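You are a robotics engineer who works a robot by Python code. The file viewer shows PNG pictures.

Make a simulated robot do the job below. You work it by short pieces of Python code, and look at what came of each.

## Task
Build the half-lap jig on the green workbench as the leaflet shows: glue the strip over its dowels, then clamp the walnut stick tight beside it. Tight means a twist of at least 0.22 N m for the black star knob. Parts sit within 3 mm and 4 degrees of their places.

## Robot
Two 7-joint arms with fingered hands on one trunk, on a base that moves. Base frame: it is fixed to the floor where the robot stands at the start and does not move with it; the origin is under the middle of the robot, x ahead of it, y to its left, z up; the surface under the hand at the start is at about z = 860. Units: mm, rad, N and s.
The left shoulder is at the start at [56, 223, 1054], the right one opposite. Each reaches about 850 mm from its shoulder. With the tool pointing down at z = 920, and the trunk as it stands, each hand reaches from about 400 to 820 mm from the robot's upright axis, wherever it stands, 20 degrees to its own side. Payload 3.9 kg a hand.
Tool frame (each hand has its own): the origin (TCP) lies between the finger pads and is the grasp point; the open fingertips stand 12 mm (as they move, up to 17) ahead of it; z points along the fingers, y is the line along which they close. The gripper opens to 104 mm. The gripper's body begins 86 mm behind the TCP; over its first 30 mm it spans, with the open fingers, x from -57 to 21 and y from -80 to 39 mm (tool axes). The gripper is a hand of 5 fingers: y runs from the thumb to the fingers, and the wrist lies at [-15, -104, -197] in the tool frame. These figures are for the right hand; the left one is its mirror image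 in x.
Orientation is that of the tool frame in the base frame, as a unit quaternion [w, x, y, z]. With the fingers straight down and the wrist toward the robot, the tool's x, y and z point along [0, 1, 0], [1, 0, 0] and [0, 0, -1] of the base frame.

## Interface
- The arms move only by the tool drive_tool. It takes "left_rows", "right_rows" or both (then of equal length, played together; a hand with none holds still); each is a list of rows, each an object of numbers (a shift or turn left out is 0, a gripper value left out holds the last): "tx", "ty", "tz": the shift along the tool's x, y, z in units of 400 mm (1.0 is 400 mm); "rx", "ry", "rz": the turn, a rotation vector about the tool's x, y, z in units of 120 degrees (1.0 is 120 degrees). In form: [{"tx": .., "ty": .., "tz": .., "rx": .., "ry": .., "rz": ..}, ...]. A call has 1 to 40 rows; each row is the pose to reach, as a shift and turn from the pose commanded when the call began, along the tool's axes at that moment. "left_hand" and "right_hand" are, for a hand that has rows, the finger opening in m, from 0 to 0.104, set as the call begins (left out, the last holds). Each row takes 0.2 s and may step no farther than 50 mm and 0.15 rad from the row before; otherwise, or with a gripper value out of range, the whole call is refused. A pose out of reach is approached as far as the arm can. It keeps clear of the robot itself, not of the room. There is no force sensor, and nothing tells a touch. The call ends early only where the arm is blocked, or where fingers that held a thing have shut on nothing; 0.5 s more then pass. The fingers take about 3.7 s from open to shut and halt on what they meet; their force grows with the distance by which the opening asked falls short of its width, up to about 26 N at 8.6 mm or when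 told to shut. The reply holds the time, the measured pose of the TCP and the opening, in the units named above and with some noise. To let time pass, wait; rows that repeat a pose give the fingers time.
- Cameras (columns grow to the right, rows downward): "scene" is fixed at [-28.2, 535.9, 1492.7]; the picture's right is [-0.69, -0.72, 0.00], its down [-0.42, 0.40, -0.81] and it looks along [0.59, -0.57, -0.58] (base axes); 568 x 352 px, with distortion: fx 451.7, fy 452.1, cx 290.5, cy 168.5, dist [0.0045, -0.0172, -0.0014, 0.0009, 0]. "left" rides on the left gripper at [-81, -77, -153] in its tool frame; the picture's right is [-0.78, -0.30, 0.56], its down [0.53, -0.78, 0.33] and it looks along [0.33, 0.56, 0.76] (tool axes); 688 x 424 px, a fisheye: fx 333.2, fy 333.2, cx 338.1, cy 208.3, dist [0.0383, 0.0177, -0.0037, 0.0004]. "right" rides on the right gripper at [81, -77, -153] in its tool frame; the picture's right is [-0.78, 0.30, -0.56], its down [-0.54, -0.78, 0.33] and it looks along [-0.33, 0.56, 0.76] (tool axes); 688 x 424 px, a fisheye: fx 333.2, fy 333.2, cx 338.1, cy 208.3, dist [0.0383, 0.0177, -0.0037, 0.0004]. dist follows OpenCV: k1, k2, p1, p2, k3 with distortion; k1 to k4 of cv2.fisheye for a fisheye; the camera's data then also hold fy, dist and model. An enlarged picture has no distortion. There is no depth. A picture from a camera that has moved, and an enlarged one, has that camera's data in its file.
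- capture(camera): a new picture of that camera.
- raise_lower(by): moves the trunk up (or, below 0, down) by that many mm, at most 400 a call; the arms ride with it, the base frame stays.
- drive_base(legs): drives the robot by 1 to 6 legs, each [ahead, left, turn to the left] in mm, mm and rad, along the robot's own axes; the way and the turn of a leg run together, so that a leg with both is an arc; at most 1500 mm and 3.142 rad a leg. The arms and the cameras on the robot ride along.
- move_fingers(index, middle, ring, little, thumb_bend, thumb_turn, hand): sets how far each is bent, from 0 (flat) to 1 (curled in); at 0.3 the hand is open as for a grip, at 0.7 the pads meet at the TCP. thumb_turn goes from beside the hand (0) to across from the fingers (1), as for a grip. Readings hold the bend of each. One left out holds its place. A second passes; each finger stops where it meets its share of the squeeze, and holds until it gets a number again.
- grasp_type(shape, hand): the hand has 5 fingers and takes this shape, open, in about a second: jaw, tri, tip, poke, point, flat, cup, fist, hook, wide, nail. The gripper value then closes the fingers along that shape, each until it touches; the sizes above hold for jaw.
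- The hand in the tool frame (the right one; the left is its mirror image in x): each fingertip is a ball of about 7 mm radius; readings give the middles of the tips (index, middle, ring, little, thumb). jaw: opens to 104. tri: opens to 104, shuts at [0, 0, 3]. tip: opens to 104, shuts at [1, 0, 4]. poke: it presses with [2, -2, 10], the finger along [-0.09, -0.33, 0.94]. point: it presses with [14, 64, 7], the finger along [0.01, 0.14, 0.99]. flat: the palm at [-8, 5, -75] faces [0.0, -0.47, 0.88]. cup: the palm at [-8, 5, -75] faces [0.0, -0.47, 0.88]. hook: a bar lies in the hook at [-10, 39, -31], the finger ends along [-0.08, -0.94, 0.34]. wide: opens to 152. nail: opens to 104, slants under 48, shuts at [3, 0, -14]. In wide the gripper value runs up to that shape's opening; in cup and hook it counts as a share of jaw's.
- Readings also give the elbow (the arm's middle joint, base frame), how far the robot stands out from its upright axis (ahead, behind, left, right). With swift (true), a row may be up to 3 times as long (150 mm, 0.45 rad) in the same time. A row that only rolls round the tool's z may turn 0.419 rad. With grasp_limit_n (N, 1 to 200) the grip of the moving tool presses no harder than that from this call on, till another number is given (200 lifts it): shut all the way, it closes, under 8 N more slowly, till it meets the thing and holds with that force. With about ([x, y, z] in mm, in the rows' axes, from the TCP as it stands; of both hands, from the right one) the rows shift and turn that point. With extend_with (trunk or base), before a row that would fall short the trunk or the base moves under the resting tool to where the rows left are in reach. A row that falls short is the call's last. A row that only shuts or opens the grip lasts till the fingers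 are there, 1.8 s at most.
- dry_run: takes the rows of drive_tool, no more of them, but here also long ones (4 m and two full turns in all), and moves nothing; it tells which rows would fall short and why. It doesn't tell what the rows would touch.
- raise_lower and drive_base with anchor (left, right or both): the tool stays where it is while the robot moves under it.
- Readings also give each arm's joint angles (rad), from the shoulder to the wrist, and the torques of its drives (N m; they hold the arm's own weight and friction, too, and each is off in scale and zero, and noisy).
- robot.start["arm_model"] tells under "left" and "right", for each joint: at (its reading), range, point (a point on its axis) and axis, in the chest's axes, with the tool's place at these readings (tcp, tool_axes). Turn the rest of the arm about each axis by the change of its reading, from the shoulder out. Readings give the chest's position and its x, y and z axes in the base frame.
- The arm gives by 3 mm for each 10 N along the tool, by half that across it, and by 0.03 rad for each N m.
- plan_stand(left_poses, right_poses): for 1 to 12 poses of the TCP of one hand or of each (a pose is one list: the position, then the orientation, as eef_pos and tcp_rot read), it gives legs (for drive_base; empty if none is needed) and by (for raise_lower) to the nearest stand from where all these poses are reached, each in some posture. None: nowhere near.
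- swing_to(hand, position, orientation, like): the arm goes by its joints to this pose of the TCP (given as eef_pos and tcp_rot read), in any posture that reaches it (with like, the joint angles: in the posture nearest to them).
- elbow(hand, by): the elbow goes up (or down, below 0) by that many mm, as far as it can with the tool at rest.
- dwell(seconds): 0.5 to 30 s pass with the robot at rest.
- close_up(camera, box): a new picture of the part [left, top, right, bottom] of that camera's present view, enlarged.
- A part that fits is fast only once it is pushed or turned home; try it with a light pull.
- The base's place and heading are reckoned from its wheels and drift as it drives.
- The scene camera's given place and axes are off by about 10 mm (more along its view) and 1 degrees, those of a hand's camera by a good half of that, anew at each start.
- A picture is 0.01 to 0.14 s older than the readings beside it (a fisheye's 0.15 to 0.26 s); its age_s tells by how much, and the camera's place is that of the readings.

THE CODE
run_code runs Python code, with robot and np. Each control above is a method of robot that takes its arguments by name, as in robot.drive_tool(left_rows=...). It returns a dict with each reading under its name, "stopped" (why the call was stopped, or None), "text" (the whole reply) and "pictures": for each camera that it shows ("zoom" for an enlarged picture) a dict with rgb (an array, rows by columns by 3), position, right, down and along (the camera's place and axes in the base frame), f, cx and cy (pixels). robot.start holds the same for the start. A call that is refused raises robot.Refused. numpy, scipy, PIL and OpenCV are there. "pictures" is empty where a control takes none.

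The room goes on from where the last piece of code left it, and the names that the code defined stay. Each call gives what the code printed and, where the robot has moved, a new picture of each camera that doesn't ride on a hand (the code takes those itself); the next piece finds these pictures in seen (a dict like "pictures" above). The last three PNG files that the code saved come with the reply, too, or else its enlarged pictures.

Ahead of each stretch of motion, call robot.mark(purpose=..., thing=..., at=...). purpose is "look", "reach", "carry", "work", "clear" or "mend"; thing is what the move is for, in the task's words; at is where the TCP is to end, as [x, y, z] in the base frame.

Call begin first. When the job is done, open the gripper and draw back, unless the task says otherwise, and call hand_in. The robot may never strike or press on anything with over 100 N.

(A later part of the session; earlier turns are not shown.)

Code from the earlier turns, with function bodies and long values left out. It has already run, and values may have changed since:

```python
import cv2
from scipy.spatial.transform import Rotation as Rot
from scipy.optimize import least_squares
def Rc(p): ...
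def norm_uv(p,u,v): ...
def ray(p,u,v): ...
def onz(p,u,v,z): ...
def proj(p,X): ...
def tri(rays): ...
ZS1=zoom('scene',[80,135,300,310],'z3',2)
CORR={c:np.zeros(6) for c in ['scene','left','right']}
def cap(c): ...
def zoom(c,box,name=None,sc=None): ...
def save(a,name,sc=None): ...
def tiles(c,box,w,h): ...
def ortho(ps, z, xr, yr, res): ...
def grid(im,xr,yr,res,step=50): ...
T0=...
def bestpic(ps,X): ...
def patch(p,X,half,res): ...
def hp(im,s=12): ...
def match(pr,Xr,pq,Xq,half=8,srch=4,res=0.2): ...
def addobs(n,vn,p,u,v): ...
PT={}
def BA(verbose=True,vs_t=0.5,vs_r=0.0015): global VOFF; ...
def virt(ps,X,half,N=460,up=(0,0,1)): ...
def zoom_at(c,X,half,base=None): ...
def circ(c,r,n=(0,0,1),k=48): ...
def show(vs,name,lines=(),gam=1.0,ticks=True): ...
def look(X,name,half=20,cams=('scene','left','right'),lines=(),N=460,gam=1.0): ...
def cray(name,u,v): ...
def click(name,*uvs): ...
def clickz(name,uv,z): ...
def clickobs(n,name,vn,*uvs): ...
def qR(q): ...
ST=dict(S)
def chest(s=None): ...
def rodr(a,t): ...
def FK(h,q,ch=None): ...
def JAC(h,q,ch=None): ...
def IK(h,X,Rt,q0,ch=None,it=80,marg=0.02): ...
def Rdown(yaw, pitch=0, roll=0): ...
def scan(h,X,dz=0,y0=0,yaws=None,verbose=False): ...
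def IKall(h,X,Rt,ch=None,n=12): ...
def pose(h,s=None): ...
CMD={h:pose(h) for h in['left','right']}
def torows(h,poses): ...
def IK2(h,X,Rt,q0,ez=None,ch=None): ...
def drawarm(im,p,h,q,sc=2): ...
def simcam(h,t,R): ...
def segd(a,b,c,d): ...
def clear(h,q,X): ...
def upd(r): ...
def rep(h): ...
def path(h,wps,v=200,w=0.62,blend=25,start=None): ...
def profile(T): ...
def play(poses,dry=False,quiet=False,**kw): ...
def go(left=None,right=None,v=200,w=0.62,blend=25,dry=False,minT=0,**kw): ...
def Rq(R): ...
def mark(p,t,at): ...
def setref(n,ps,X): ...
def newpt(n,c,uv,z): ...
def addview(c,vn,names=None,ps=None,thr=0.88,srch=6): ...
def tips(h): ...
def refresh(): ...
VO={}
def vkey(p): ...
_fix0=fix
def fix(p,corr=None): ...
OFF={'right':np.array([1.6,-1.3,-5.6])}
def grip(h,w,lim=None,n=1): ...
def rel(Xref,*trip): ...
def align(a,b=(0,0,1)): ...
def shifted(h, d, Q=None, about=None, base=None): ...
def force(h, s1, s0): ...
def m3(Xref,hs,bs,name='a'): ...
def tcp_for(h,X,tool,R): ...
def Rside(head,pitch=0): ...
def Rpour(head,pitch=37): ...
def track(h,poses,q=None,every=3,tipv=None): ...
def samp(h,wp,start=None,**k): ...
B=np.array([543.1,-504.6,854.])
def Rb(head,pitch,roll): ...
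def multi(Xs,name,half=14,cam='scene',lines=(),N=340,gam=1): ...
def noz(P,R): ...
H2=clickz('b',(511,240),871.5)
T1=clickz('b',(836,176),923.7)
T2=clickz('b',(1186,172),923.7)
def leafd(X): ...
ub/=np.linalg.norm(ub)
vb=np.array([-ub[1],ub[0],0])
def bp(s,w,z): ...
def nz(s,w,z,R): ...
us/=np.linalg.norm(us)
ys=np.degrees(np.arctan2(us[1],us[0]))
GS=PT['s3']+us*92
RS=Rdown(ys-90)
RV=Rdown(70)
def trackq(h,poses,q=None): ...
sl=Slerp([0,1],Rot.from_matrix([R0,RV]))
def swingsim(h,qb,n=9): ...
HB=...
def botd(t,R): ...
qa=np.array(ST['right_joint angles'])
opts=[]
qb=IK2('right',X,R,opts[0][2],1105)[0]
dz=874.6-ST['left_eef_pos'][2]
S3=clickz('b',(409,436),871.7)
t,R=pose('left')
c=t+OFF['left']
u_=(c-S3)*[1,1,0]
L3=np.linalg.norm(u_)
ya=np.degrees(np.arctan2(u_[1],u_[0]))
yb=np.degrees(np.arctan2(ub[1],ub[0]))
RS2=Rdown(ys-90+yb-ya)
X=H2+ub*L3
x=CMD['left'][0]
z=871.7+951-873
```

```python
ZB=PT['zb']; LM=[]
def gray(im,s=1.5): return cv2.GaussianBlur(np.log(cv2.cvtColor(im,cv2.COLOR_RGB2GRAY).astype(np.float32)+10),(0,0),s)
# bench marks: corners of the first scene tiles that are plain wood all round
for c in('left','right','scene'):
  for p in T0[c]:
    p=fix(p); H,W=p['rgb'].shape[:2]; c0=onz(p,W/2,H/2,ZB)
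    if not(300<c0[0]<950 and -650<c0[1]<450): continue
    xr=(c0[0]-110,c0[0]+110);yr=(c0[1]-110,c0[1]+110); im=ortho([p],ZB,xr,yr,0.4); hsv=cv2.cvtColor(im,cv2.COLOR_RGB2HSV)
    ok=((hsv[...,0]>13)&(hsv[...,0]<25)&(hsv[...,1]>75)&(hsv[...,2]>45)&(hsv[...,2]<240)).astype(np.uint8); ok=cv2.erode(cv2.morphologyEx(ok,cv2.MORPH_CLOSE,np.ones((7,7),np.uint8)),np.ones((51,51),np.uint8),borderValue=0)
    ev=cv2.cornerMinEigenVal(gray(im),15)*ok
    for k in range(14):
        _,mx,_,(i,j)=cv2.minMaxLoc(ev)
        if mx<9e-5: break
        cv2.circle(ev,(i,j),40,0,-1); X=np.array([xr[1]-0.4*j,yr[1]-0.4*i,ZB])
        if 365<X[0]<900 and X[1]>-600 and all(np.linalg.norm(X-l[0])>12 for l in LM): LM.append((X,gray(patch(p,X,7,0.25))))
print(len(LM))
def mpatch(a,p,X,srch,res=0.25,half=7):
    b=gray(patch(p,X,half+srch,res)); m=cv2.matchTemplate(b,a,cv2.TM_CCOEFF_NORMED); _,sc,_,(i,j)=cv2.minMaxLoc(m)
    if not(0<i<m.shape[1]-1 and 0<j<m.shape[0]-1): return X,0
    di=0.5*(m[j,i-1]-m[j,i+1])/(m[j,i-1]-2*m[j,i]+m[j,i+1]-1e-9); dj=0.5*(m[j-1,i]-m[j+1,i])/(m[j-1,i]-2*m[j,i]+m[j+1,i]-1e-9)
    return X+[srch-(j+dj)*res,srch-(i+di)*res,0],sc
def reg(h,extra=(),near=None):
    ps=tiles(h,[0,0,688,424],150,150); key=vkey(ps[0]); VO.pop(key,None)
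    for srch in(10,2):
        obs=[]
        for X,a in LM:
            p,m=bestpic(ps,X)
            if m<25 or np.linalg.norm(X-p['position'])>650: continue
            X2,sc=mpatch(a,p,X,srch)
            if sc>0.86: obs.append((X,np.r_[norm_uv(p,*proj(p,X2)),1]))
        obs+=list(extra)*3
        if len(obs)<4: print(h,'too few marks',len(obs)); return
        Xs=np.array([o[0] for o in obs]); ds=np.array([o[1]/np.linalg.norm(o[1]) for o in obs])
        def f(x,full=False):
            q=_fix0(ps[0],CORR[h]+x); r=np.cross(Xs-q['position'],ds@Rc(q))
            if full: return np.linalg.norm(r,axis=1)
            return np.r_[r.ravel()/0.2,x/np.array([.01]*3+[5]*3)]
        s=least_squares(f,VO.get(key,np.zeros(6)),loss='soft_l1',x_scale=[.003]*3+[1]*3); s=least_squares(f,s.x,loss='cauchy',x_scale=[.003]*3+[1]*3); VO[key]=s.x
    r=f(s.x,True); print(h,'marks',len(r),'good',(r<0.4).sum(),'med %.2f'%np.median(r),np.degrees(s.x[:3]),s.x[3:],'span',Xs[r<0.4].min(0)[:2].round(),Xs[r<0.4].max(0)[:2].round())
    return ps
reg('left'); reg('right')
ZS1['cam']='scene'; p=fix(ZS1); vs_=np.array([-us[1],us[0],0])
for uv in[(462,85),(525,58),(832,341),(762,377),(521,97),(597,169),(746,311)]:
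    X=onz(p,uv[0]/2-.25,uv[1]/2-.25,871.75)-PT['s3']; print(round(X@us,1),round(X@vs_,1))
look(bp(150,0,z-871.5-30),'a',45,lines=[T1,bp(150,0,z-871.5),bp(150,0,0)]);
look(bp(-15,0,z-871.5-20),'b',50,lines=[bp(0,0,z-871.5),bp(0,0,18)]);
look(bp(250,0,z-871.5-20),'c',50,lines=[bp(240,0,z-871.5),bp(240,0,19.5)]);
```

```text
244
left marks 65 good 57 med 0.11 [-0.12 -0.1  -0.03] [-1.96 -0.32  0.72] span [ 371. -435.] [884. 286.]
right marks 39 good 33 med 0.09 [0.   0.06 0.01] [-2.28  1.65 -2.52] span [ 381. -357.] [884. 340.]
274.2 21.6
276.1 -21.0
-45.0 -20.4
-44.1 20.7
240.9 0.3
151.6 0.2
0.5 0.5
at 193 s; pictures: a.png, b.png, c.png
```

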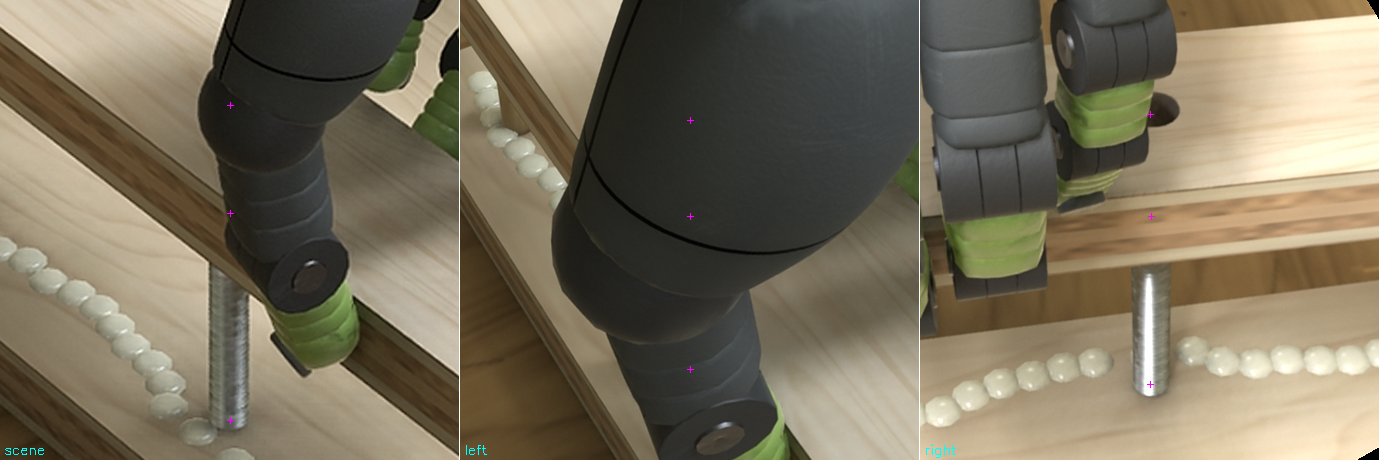

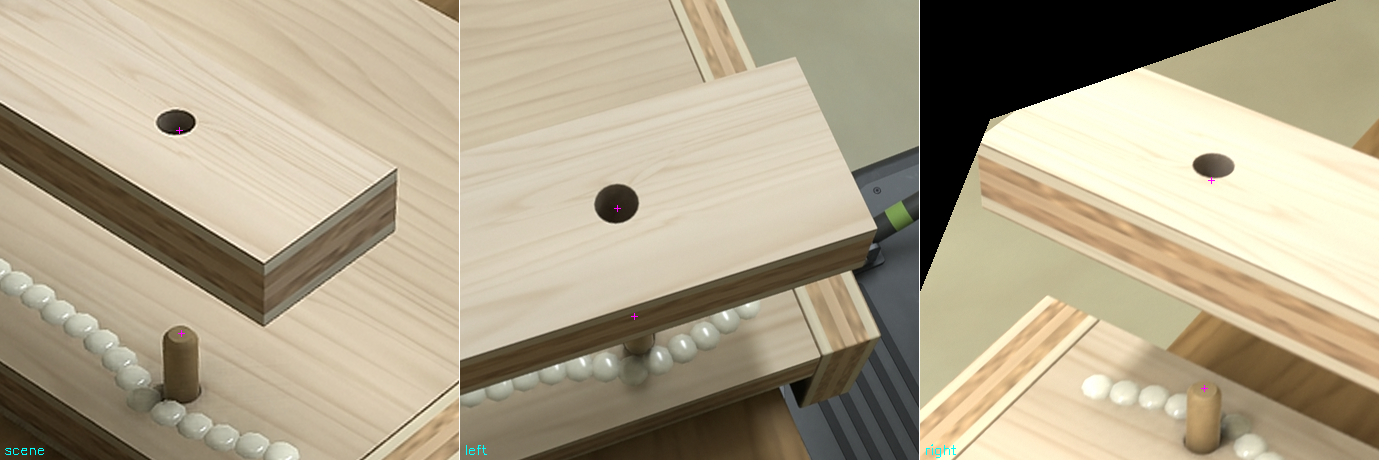

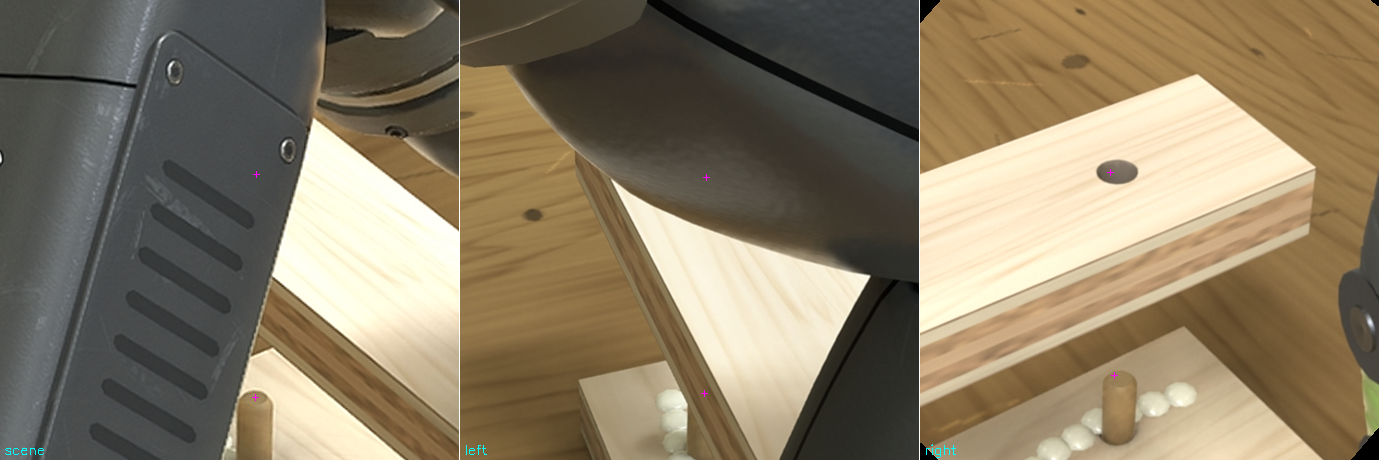

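```python
def fitpose(pts,lns,t0,R0):
    pr=[(np.array(a,float),cray(n,*uv)) for a,n,uv in pts]; lr=[(np.array(a,float),np.array(b,float),cray(n,*uv)) for a,b,n,uv in lns]
    def f(x,full=False):
        R=Rot.from_rotvec(x[:3]).as_matrix()@R0; t=t0+x[3:]
        r=[np.cross(t+R@a-o,d) for a,(o,d) in pr]; r2=[]
        for a,b,(o,d) in lr:
            n=np.cross(R@b,d); r2.append((t+R@a-o)@n/np.linalg.norm(n))
        if full: return t,R,np.r_[[np.linalg.norm(a) for a in r],r2]
        return np.r_[np.ravel(r),r2]
    t,R,e=f(least_squares(f,np.zeros(6),loss='soft_l1',f_scale=0.3,x_scale=[.01]*3+[1]*3).x,True); print('res',e.round(1)); return t,R
RBD=np.array([ub,vb,[0,0,1]]).T; W=20.75
pts=[((0,0,0),'b',uv) for uv in[(176,122),(616,204),(1213,166)]]+[((-45,W,0),'b',uv) for uv in[(264,262),(876,230)]]+[((-45,-W,0),'b',uv) for uv in[(397,168),(795,57),(980,145)]]+[((-45,W,-18),'b',(264,325)),((-45,-W,-18),'b',(395,229)),((-45,-W,-18),'b',(982,207)),((240.2,0,0),'c',(1117,172)),((275.5,W,0),'c',(1197,74)),((275.5,-W,0),'c',(1315,167)),((275.5,-W,-18),'c',(1309,233)),((150.15,0,0),'a',(1155,109))]
lns=[((0,W,0),(1,0,0),n,uv) for n,uv in[('c',(274,276)),('c',(459,416)),('c',(610,180)),('c',(753,459)),('a',(0,28)),('a',(218,190))]]+[((0,-W,0),(1,0,0),'c',uv) for uv in[(315,118),(459,226)]]
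tS,RSt=fitpose(pts,lns,bp(0,0,78),RBD)
def inb(X): return RBD.T@(np.array(X)-H2)
print(np.degrees(Rot.from_matrix(RBD.T@RSt).as_rotvec()),[inb(tS+RSt@[s,0,-18]) for s in(0,150.15,240.2)])
D1=click('c',(255,397),(1120,378));D2=click('b',(180,334),(1204,388));F1=click('a',(230,420),(1151,385)); print(inb(D1[0]),D1[1],inb(D2[0]),D2[1],inb(F1[0]),F1[1],inb(T1))
```

```text
res [ 0.3  0.2  0.4  0.1  0.2  0.5  0.3  1.   0.2  0.1  0.5  0.2  0.2  0.3  0.2  0.4 -0.1  1.9 -0.1 -0.4 -0.5  0.1 -0.1  0.6]
[-0.04  0.49 -0.56] [array([ 0.1 ,  0.69, 63.07]), array([150.24,  -0.79,  61.79]), array([240.28,  -1.67,  61.02])]
[241.1   -0.63  18.47] [0.013000251892300158, 0.01300025189216588] [ 0.03  0.19 17.91] [0.05739262723635061, 0.057392627236419726] [150.22  -0.23  -0.18] [0.05557485221002806, 0.055574852209706094] [150.17  -0.06  52.2 ]
at 193 s; pictures: none, as the robot has not moved
```

```python
SF=[('scene',(0,0,0)),('left',(0,0,0)),('right',(0,0,0)),('right',(240.2,0,0))]
STP=[]
for c,a in SF:
    X=tS+RSt@np.array(a); STP.append(gray(patch(zoom_at(c,X,25),X,7,0.25)))
pl_=cap('left'); SinL=(Rc(pl_)@(tS-pl_['position']),Rc(pl_)@RSt)
def strip_pose():
    reg('left'); reg('right'); p=cap('left'); t0=p['position']+Rc(p).T@SinL[0]; R0=Rc(p).T@SinL[1]; rs=[]
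    print('by left camera',[inb(t0+R0@[s,0,-18]) for s in(0,150.15,240.2)])
    for (c,a),tp in zip(SF,STP):
        X=t0+R0@np.array(a); z_=zoom_at(c,X,25); X2,sc=mpatch(tp,z_,X,6); print(c,round(sc,2),(X2-X)[:2],end=' ')
        if sc>0.8: rs.append((np.array(a),ray(z_,*proj(z_,X2))))
    def f(x):
        R=Rot.from_rotvec(x[:3]).as_matrix()@R0; return np.r_[np.ravel([np.cross(t0+x[3:]+R@a-o,d) for a,(o,d) in rs])/0.2,x[:3]/0.004,x[3:]/1]
    x=least_squares(f,np.zeros(6)).x; t,R=t0+x[3:],Rot.from_rotvec(x[:3]).as_matrix()@R0
    print('\nstrip',np.degrees(Rot.from_matrix(RBD.T@R).as_rotvec()),[inb(t+R@[s,0,-18]) for s in(0,150.15,240.2)]); return t,R
RT=Rot.from_euler('z',-0.1,degrees=True).as_matrix()@RBD
def strip_to(z,t,R,k=1.0):
    c=t+R@[150.15,0,-18]; d=bp(150.25,-0.15,z)-c; d[:2]*=k
    return shifted('left',d,Rot.from_rotvec(Rot.from_matrix(RT@R.T).as_rotvec()*k).as_matrix(),c)
go(left=[strip_to(54,tS,RSt)],v=20); s0=dict(ST)
tS,RSt=strip_pose(); save(np.zeros((8,8,3),np.uint8),'x')
```

```text
t=194.4 left [478.3  42.4 943.7] err [-1.6  1.2  1. ] [-0.02  0.38 -0.22] open 31.0 q [ 1.4   0.39 -0.75  1.64  1.62 -1.7  -0.53] elbow [352.3, 338.1, 962.1]
left marks 61 good 55 med 0.11 [ 0.01  0.07 -0.04] [-1.76 -0.02  1.57] span [ 371. -435.] [884. 262.]
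right marks 43 good 35 med 0.11 [-0.    0.01  0.01] [-1.99  1.6  -2.1 ] span [ 381. -357.] [884. 340.]
by left camera [array([-0.12,  0.03, 53.19]), array([150.02,  -1.6 ,  52.45]), array([240.06,  -2.57,  52.01])]
scene 1.0 [1.21 0.88] left 1.0 [0.46 1.58] right 1.0 [0.69 1.58] right 1.0 [-0.29 -3.5 ] 
strip [-0.35  0.61 -1.45] [array([ 0.46,  1.41, 53.4 ]), array([150.55,  -2.39,  51.82]), array([240.57,  -4.66,  50.87])]
at 194 s; pictures: scene, x.png
```

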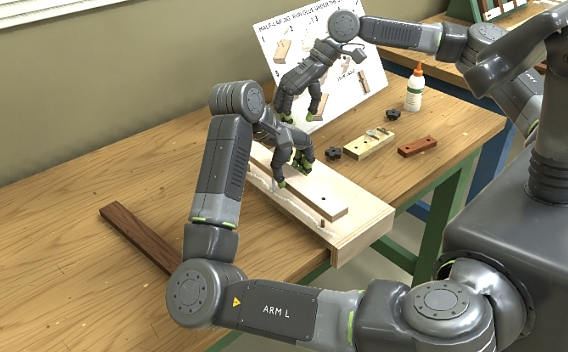

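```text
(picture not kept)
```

```python
a=strip_to(52.3,tS,RSt,0.85)
go(left=[a,(a[0]+[0,0,-3.5],a[1])],v=8,blend=0.5); print(force('left',ST,s0),ST['left_fingertips'])
tS,RSt=strip_pose(); save(np.zeros((8,8,3),np.uint8),'x')
```

```text
t=195.4 left [478.1  42.  940.1] err [-1.4   0.16  0.95] [-0.   -0.14  0.13] open 31.0 q [ 1.39  0.41 -0.76  1.67  1.59 -1.68 -0.51] elbow [350.0, 341.8, 961.0]
[ 0.22 -0.12 -0.1 ] [[-4.9, 23.8, 4.2], [10.6, 24.7, 3.4], [27.1, 24.4, -0.6], [41.9, 19.5, -11.5], [-0.1, -27.1, 3.2]]
left marks 61 good 57 med 0.10 [0.03 0.01 0.01] [-1.79 -0.13  0.46] span [ 372. -435.] [884. 262.]
right marks 43 good 35 med 0.12 [-0.01  0.02  0.01] [-1.94  1.47 -2.16] span [ 381. -357.] [884. 340.]
by left camera [array([-0.1 , -1.6 , 48.48]), array([150.03,   0.68,  50.04]), array([240.06,   2.05,  50.97])]
scene 1.0 [0.99 1.17] left 1.0 [0.44 1.59] right 1.0 [0.39 2.03] right 1.0 [-0.43 -3.89] 
strip [ 0.12 -0.21 -0.04] [array([ 0.33, -0.04, 48.78]), array([150.48,  -0.16,  49.34]), array([240.52,  -0.23,  49.67])]
at 195 s; pictures: scene, x.png
```

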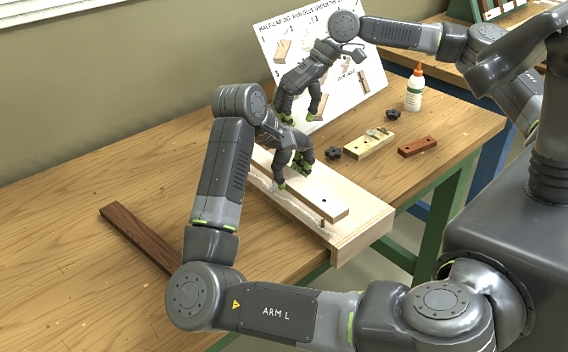

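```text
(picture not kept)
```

```python
pl_=cap('left'); SinL=(Rc(pl_)@(tS-pl_['position']),Rc(pl_)@RSt)
go(left=[shifted('left',[0,0,-28])],v=25); print(force('left',ST,s0))
tS,RSt=strip_pose()
look(bp(150,0,25),'a',45,cams=('scene','right'),lines=[T1,T2,bp(150,0,0)]);
look(bp(-15,0,15),'b',50,lines=[bp(-45,20.75,0),bp(0,0,18)]);
```

```text
t=197.2 left [478.8  41.7 912.3] err [-0.7  -0.14  1.15] [-0.   -0.14  0.24] open 30.3 q [ 1.33  0.42 -0.78  1.69  1.56 -1.65 -0.54] elbow [341.8, 343.7, 948.1]
[ 0.76  0.76 -0.1 ]
left marks 56 good 52 med 0.08 [ 0.06 -0.02  0.07] [-2.93  0.97  1.44] span [ 375. -439.] [884. 257.]
right marks 42 good 36 med 0.11 [0.   0.03 0.02] [-2.01  1.62 -2.3 ] span [ 381. -357.] [884. 340.]
by left camera [array([ 0.58,  0.29, 21.25]), array([150.73,   0.11,  21.81]), array([240.78,   0.  ,  22.14])]
scene 1.0 [-0.2   1.27] left 1.0 [-0.38  1.34] right 1.0 [-0.08  0.89] right 1.0 [-0.19 -1.26] 
strip [ 0.11 -0.25 -0.59] [array([ 0.36,  1.37, 21.05]), array([150.5 ,  -0.19,  21.7 ]), array([240.54,  -1.12,  22.09])]
at 197 s; pictures: scene, a.png, b.png
```

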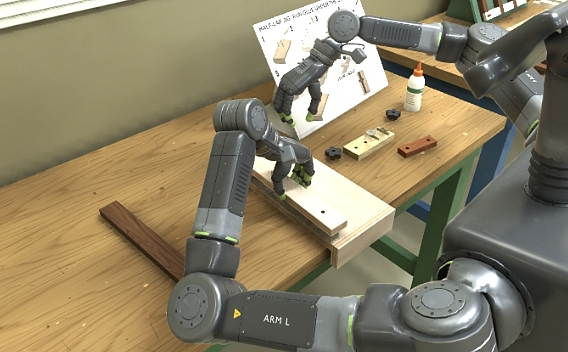

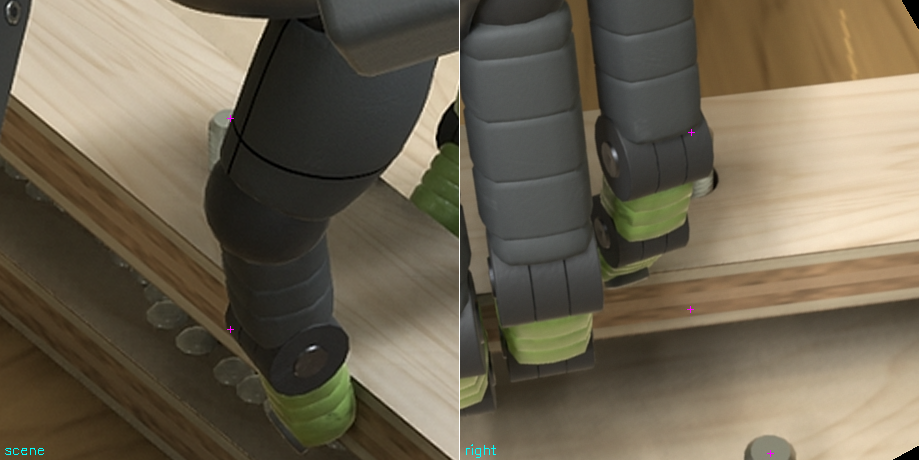

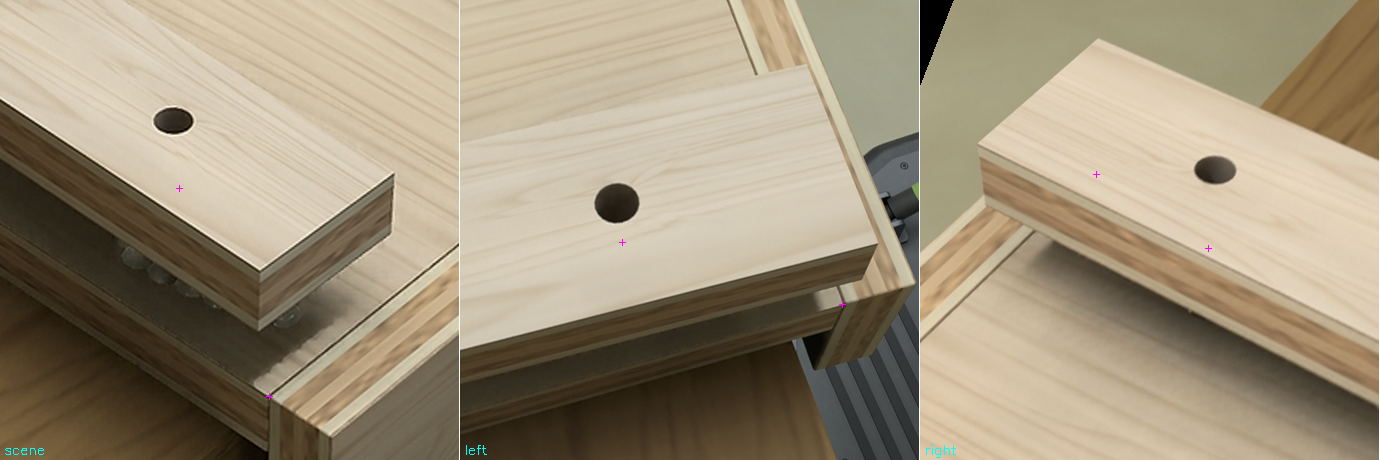

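```python
a=strip_to(19.8,tS,RSt,0.9)
go(left=[a,(a[0]+[0,0,-4],a[1])],v=8,blend=0.5); print(force('left',ST,s0))
tS,RSt=strip_pose()
look(bp(-15,0,15),'b',50,lines=[bp(-45,20.75,0),bp(0,0,18)]);
```

```text
t=198.4 left [477.   42.2 907.9] err [-2.31  0.75  2.41] [-0.02 -0.02 -0.2 ] open 30.3 q [ 1.32  0.42 -0.78  1.69  1.55 -1.64 -0.54] elbow [342.4, 343.1, 939.8]
[1.45 0.74 1.8 ]
left marks 54 good 49 med 0.07 [ 0.01  0.03 -0.  ] [-2.93 -0.64  0.81] span [ 375. -439.] [884. 256.]
right marks 42 good 36 med 0.10 [-0.    0.02  0.02] [-2.    1.58 -2.22] span [ 381. -357.] [884. 340.]
by left camera [array([ 0.21, -1.08, 16.16]), array([150.36,  -0.65,  16.04]), array([240.41,  -0.39,  15.96])]
scene 1.0 [-0.72  0.63] left 1.0 [-0.89  1.07] right 1.0 [-0.47  0.16] right 1.0 [-0.02  0.84] 
strip [-0.03 -0.23  0.04] [array([-0.42, -0.5 , 15.87]), array([149.73,  -0.41,  16.47]), array([239.78,  -0.35,  16.82])]
at 198 s; pictures: scene, b.png
```

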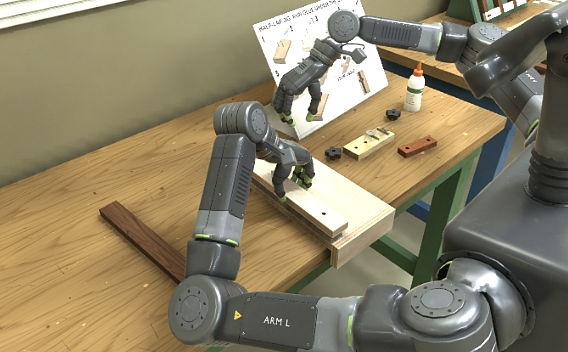

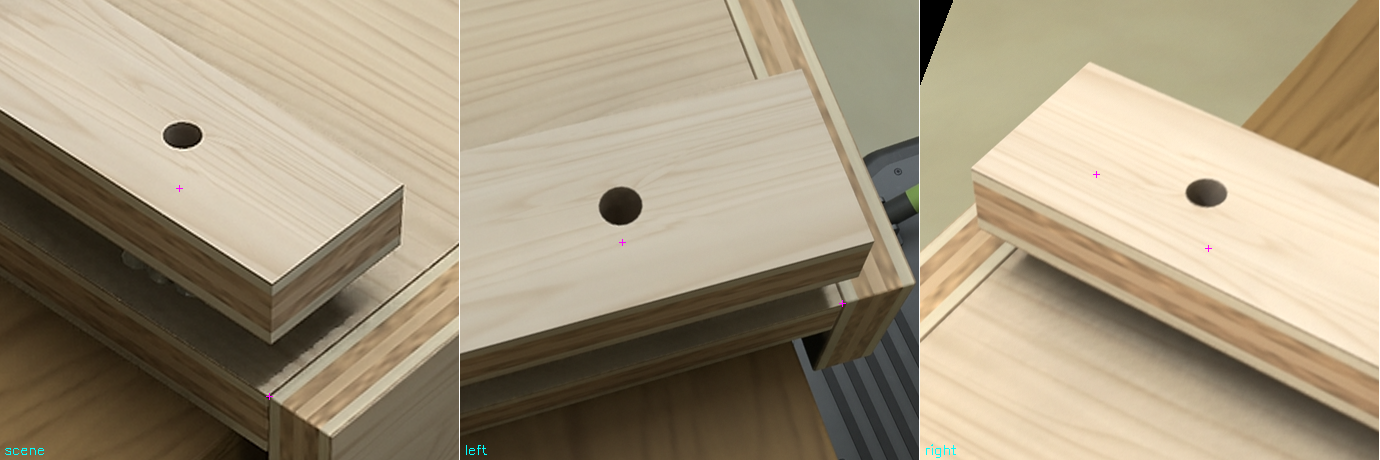

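```python
mark('work','strip',CMD['left'][0]+[0,0,-16])
go(left=[shifted('left',[0.4,0.2,-16])],v=16); print(force('left',ST,s0))
tS,RSt=strip_pose()
look(bp(-15,0,15),'b',50,lines=[bp(-45,20.75,0),bp(0,0,18)]);
look(bp(245,0,15),'c',50,cams=('scene','right'),lines=[bp(275.5,20.75,0),bp(240,0,18)]);
```

```text
t=200.1 left [478.7  42.4 890.4] err [-1.01  0.75  0.91] [-0.02 -0.02 -0.2 ] open 31.1 q [ 1.28  0.43 -0.79  1.7   1.53 -1.62 -0.56] elbow [337.8, 345.8, 932.7]
[2.24 0.72 2.99]
left marks 47 good 43 med 0.07 [0.03 0.07 0.  ] [-2.2  0.7  1.1] span [ 381. -439.] [884. 250.]
right marks 48 good 42 med 0.11 [-0.01 -0.03  0.06] [-1.6   2.13 -1.4 ] span [ 381. -357.] [884. 340.]
by left camera [array([ 0.88, -0.36, -0.03]), array([151.03,  -0.08,  -0.29]), array([241.08,   0.09,  -0.44])]
scene 0.66 [-0.33 -0.07] left 0.6 [-1.11  0.6 ] right 0.7 [-1.05  0.84] right 0.72 [-0.57  0.33] 
strip [-0.08  0.1   0.11] [array([ 0.88, -0.36, -0.03]), array([151.03,  -0.08,  -0.29]), array([241.08,   0.09,  -0.44])]
at 200 s; pictures: scene, b.png, c.png
```

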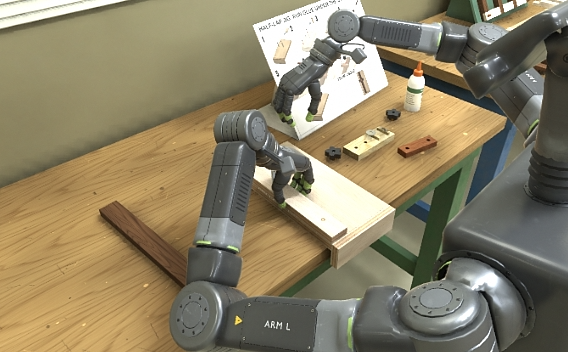

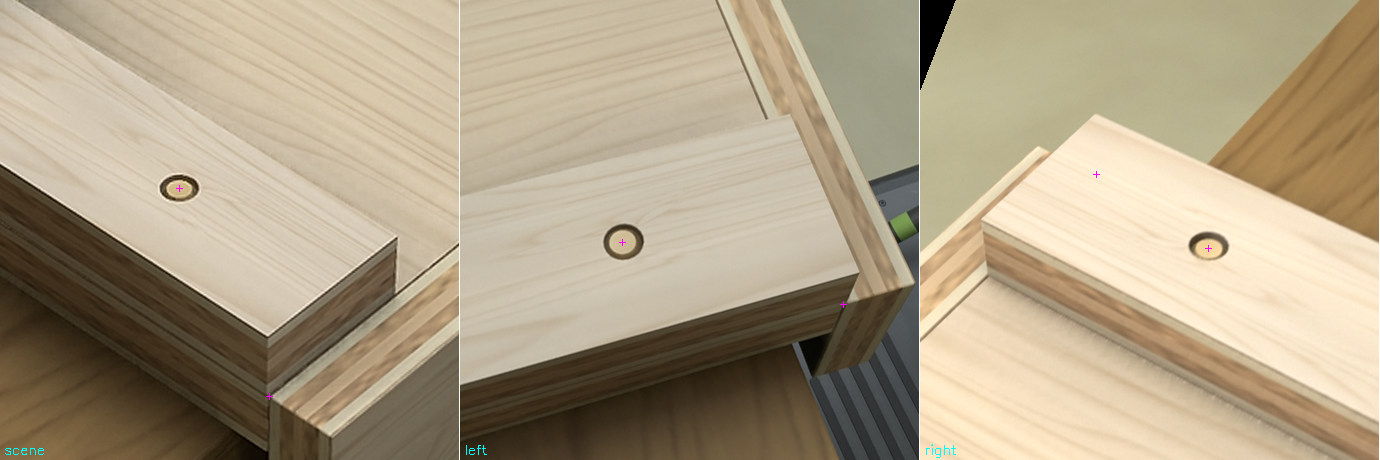

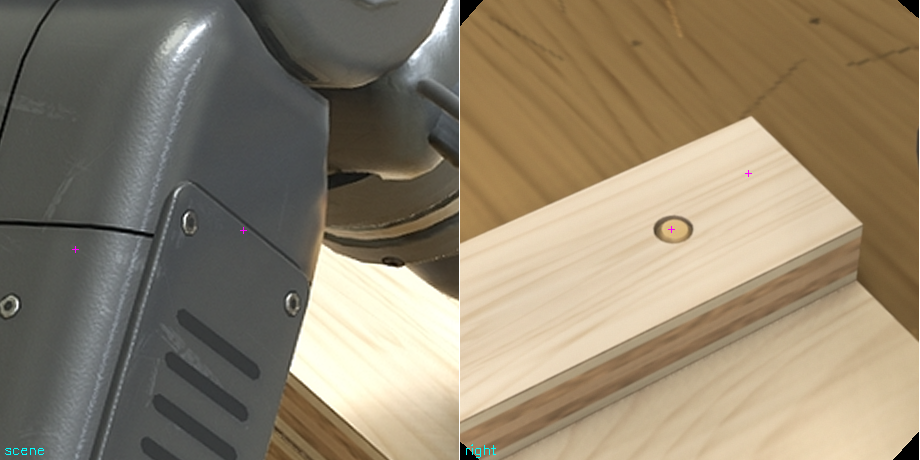

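```python
go(left=[shifted('left',[0,0,-11])],v=10); print(force('left',ST,s0),ST['left_fingertips'])
look(bp(91,0,10),'b',45,lines=[bp(91,20.75,0)]);
```

```text
t=201.7 left [479.5  41.8 890. ] err [-0.21  0.15 11.51] [-0.15 -0.47 -0.32] open 31.9 q [ 1.28  0.43 -0.79  1.69  1.53 -1.61 -0.57] elbow [337.0, 345.0, 927.4]
[ 0.38  1.82 20.73] [[-7.1, 23.3, 3.2], [10.6, 24.7, 3.4], [27.1, 24.4, -0.6], [41.9, 19.5, -11.5], [-0.1, -27.1, 3.2]]
at 202 s; pictures: scene, b.png
```

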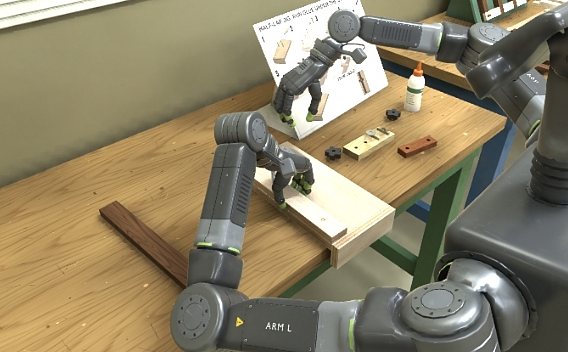

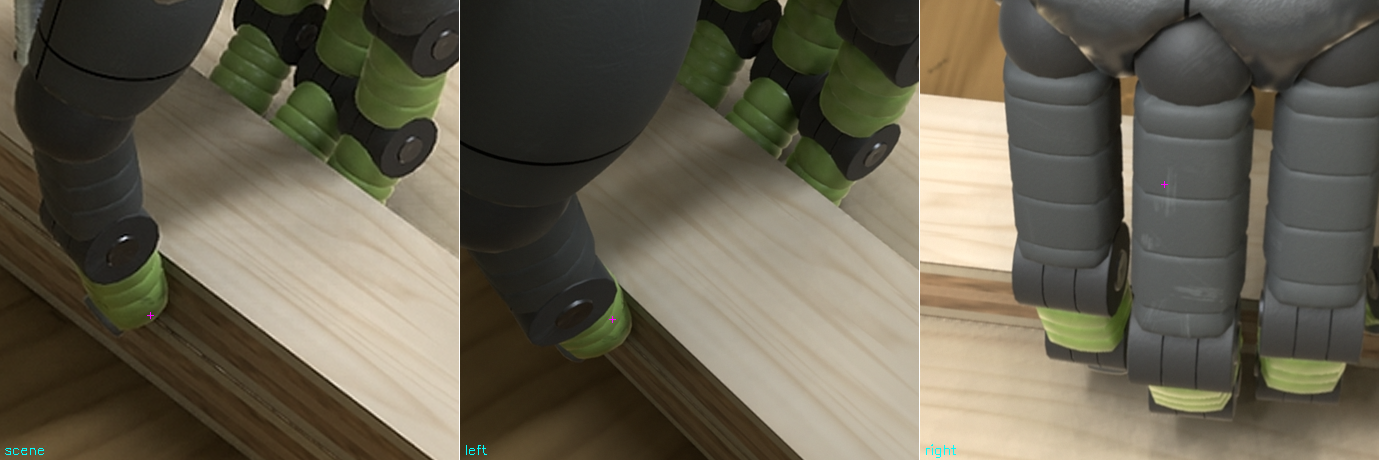

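```python
go(left=[shifted('left',[0,0,14.5])],v=12); print(force('left',ST,s0))
look(bp(-35,15,0),'b',35,cams=('scene','left'),N=680,lines=[bp(-45,20.75,z) for z in(-17.7,0,18)]);
```

```text
t=203.4 left [478.7  42.8 892.2] err [-1.01  1.15 -0.79] [ 0.1   0.09 -0.09] open 31.7 q [ 1.28  0.43 -0.79  1.7   1.54 -1.62 -0.56] elbow [335.5, 344.0, 932.1]
[ 2.   -1.43 -5.38]
at 204 s; pictures: scene, b.png
```

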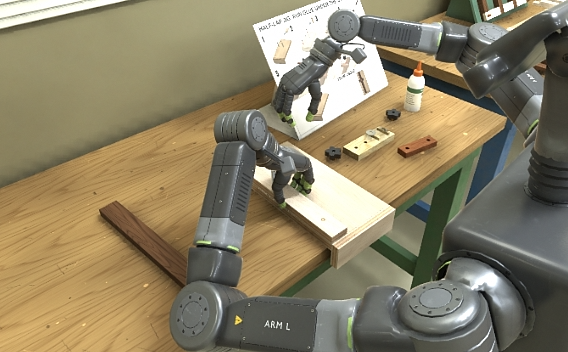

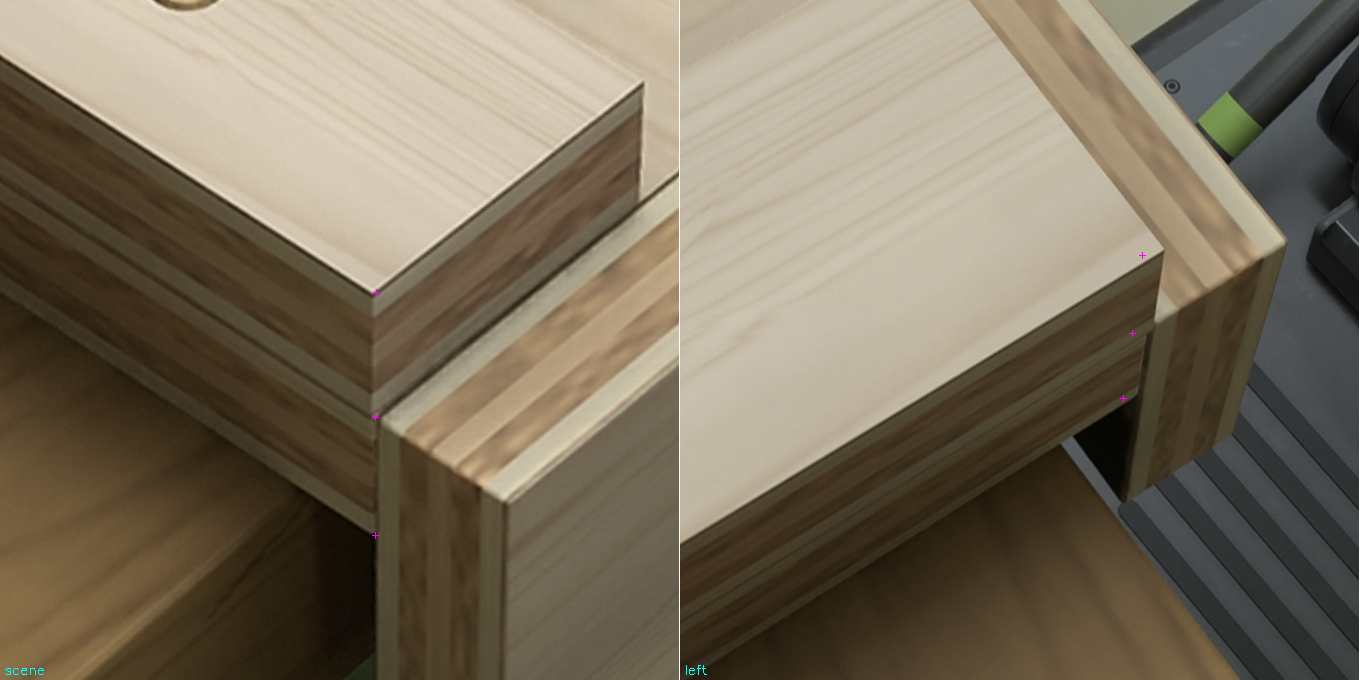

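```python
u0=(PT['h1']-PT['h2'])*[1,1,0]; u0/=np.linalg.norm(u0); dy=np.arctan2(u0[1],u0[0])-np.arctan2(ub[1],ub[0])
d=(PT['h2']+u0*91-bp(91,0,0))*[1,1,0]; print(d,np.degrees(dy))
a=shifted('left',d+[0,0,-1],Rot.from_euler('z',dy).as_matrix(),bp(91,0,15)); mark('mend','base board',a[0])
go(left=[a],v=14); print(force('left',ST,s0))
reg('right')
look(PT['h2']+[0,0,18],'b',20,cams=('scene','right'),lines=[PT['h2']+[0,0,18]]);
look(PT['h1']+[0,0,18],'c',20,cams=('scene','right'),lines=[PT['h1']+[0,0,18]]);
for uv in[(203,299),(273,261),(668,587),(597,641)]: print(onz(fix(ZS1),uv[0]/2-.25,uv[1]/2-.25,872))
o,d=ray(fix(ZS1),600/2-.25,668/2-.25); X=onz(fix(ZS1),600/2-.25,668/2-.25,ZB); o,d=ray(fix(ZS1),597/2-.25,641/2-.25); s=((X-o)[:2]@d[:2])/(d[:2]@d[:2]); print('stick top',o+s*d)
```

```text
[9.57 8.24 0.  ] 1.213142032967533
t=205.2 left [487.7  49.9 891.4] err [-1.56  0.02 -0.59] [-0.13  0.21 -0.85] open 30.9 q [ 1.29  0.43 -0.78  1.66  1.54 -1.62 -0.59] elbow [338.5, 354.0, 934.1]
[ 0.27 -1.2  -5.12]
right marks 46 good 41 med 0.09 [ 0.01 -0.01  0.01] [-0.42  0.82 -1.96] span [ 381. -357.] [884. 340.]
[743.9  336.62 872.  ]
[746.17 296.89 872.  ]
[427.94 280.15 872.  ]
[426.14 318.25 872.  ]
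stick top [426.46 318.09 871.55]
at 205 s; pictures: scene, b.png, c.png
```

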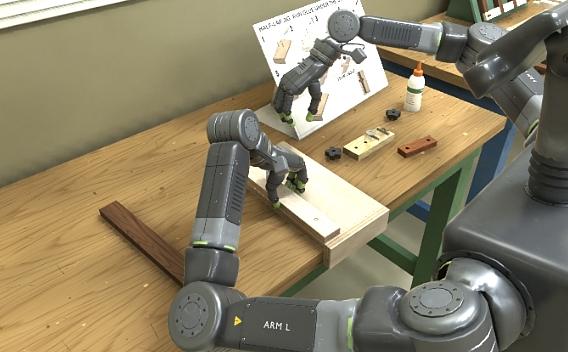

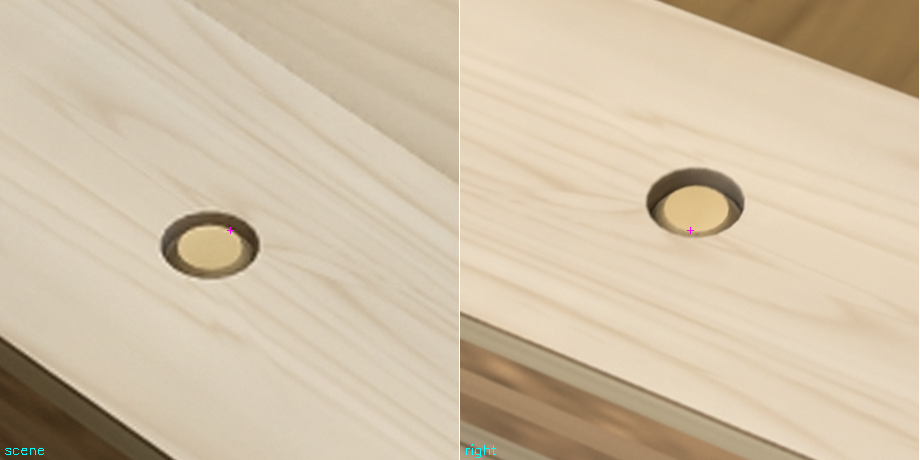

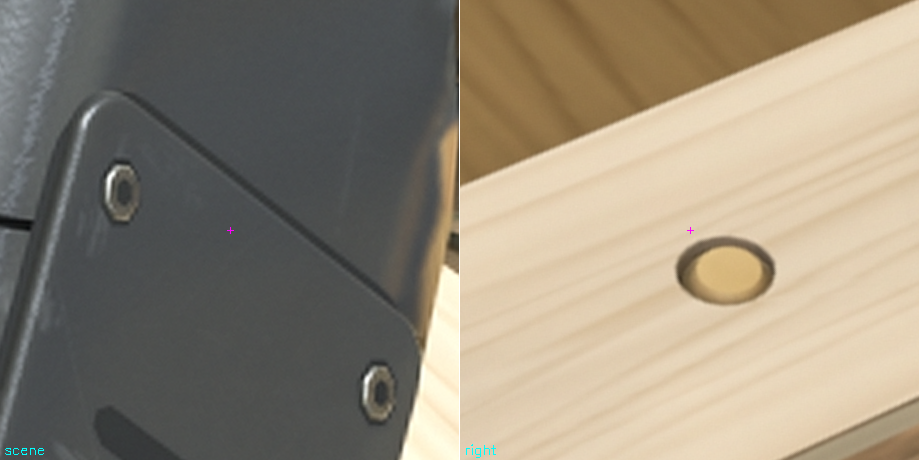

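```python
a=shifted('left',[0.3,0.3,0],Rot.from_euler('z',3.0,degrees=True).as_matrix(),PT['h2']+u0*91+[0,0,15])
b=shifted('left',[0.3,0.3,-2],Rot.from_euler('z',0.8,degrees=True).as_matrix(),PT['h2']+u0*91+[0,0,15])
go(left=[a,b],v=10,w=0.09,blend=0.1); print(force('left',ST,s0))
reg('right')
look(PT['h2']+[0,0,18],'b',20,cams=('scene','right'),lines=[PT['h2']+[0,0,18]]);
look(PT['h1']+[0,0,18],'c',20,cams=('right',),lines=[PT['h1']+[0,0,18]]);
xr=(410,760);yr=(265,350); im=ortho(T0['scene'],871.75,xr,yr,0.25); save(np.ascontiguousarray(np.rot90(im,-1)),'a')
```

```text
t=206.8 left [489.2  51.3 892.5] err [-0.37  1.13  2.51] [-0.14  0.21 -0.15] open 30.7 q [ 1.28  0.44 -0.78  1.67  1.53 -1.61 -0.56] elbow [335.1, 351.8, 933.6]
[ 1.58 -0.52 -3.16]
right marks 48 good 41 med 0.10 [ 0.01 -0.01 -0.01] [-0.44  0.7  -2.03] span [ 381. -357.] [884. 340.]
at 207 s; pictures: scene, b.png, c.png, a.png
```

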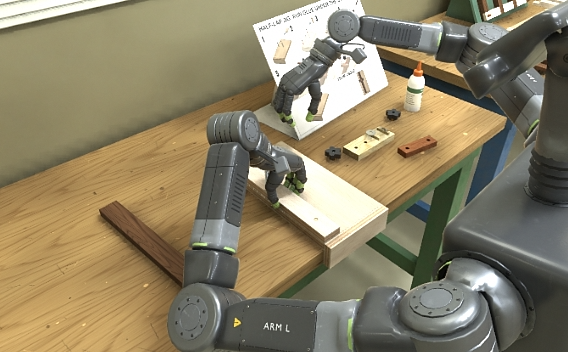

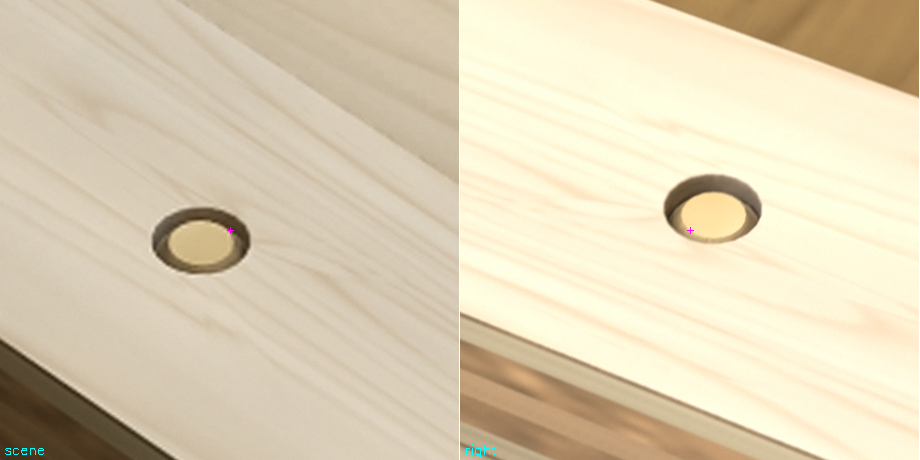

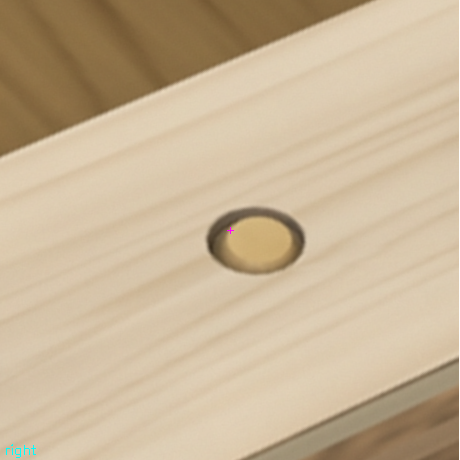

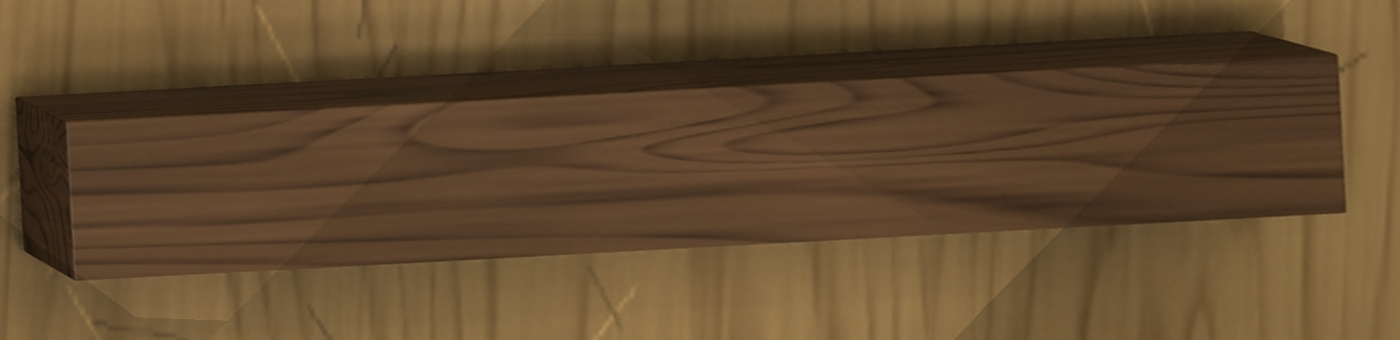

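```python
KC=np.array([586.9,308.2,871.7]); yk=np.degrees(np.arctan2(16.9,317.4)); uk=np.array([np.cos(np.radians(yk)),np.sin(np.radians(yk)),0])
RK=Rdown(yk-90-1.5,4); GK=KC-uk*32
mark('clear','strip',CMD['left'][0]+[0,0,50])
grip('left',0.062)
mark('reach','walnut stick',[GK[0],GK[1],875])
x=CMD['left'][0]
go(left=[(x+[0,0,50],CMD['left'][1]),([GK[0],GK[1]-15,935],RK),([GK[0]+1,GK[1]-1,893],RK)],blend=20)
HE={'left':np.array([0,0,5.5]),'right':np.array([-1.8,0.6,5.0])}
def true_tool(h):
    p=cap(h); p0=_fix0(p,CORR[h]); Q=Rc(p).T@Rc(p0); t,R=pose(h)
    return p['position']+Q@(t+R@HE[h]-p0['position']),Q@R
def wtips(h):
    t,R=true_tool(h); return np.array(ST[h+'_fingertips'])@R.T+t
reg('left'); reg('right'); print(true_tool('left')[0]-pose('left')[0],wtips('left')-GK)
look(GK+[0,0,10],'a',55,lines=[x for x in wtips('left')]+[GK]);
multi([PT['h1']+[0,0,18],PT['h2']+[0,0,18],PT['t1'],PT['t2']],'b')
```

```text
t=208.3 left [489.3  51.2 892.5] err [-0.27  1.03  2.51] [-0.03  0.2   0.08] open 63.5 q [ 1.28  0.44 -0.78  1.67  1.53 -1.61 -0.56] elbow [335.1, 351.8, 933.6]
[[-6.5, 38.4, 4.2], [11.8, 37.8, 4.2], [27.5, 38.4, -0.7], [42.9, 41.3, -12.1], [-0.1, -39.9, 3.1]] [0.46, 0.46, 0.46, 0.46, 0.46, 0.99]
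t=210.8 left [555.9 308.9 894. ] err [-0.05  3.4   1.  ] [-0.22  0.06 -0.05] open 63.1 q [ 1.38  0.78 -0.72  1.22  1.66 -1.8  -1.12] elbow [290.3, 442.1, 977.9]
left marks 52 good 39 med 0.11 [ 0.08  0.11 -0.13] [-2.23 -0.28  0.77] span [ 396. -214.] [892. 470.]
right marks 53 good 43 med 0.09 [ 0.06 -0.04  0.07] [-0.72  1.14 -2.2 ] span [ 381. -357.] [884. 340.]
[ 1.37 -1.04 -5.05] [[ -3.19 -36.84  10.58]
 [ 15.08 -35.76  10.54]
 [ 30.82 -36.26  15.33]
 [ 46.36 -39.48  26.45]
 [  1.18  40.49  16.3 ]]
at 211 s; pictures: scene, a.png, b.png
```

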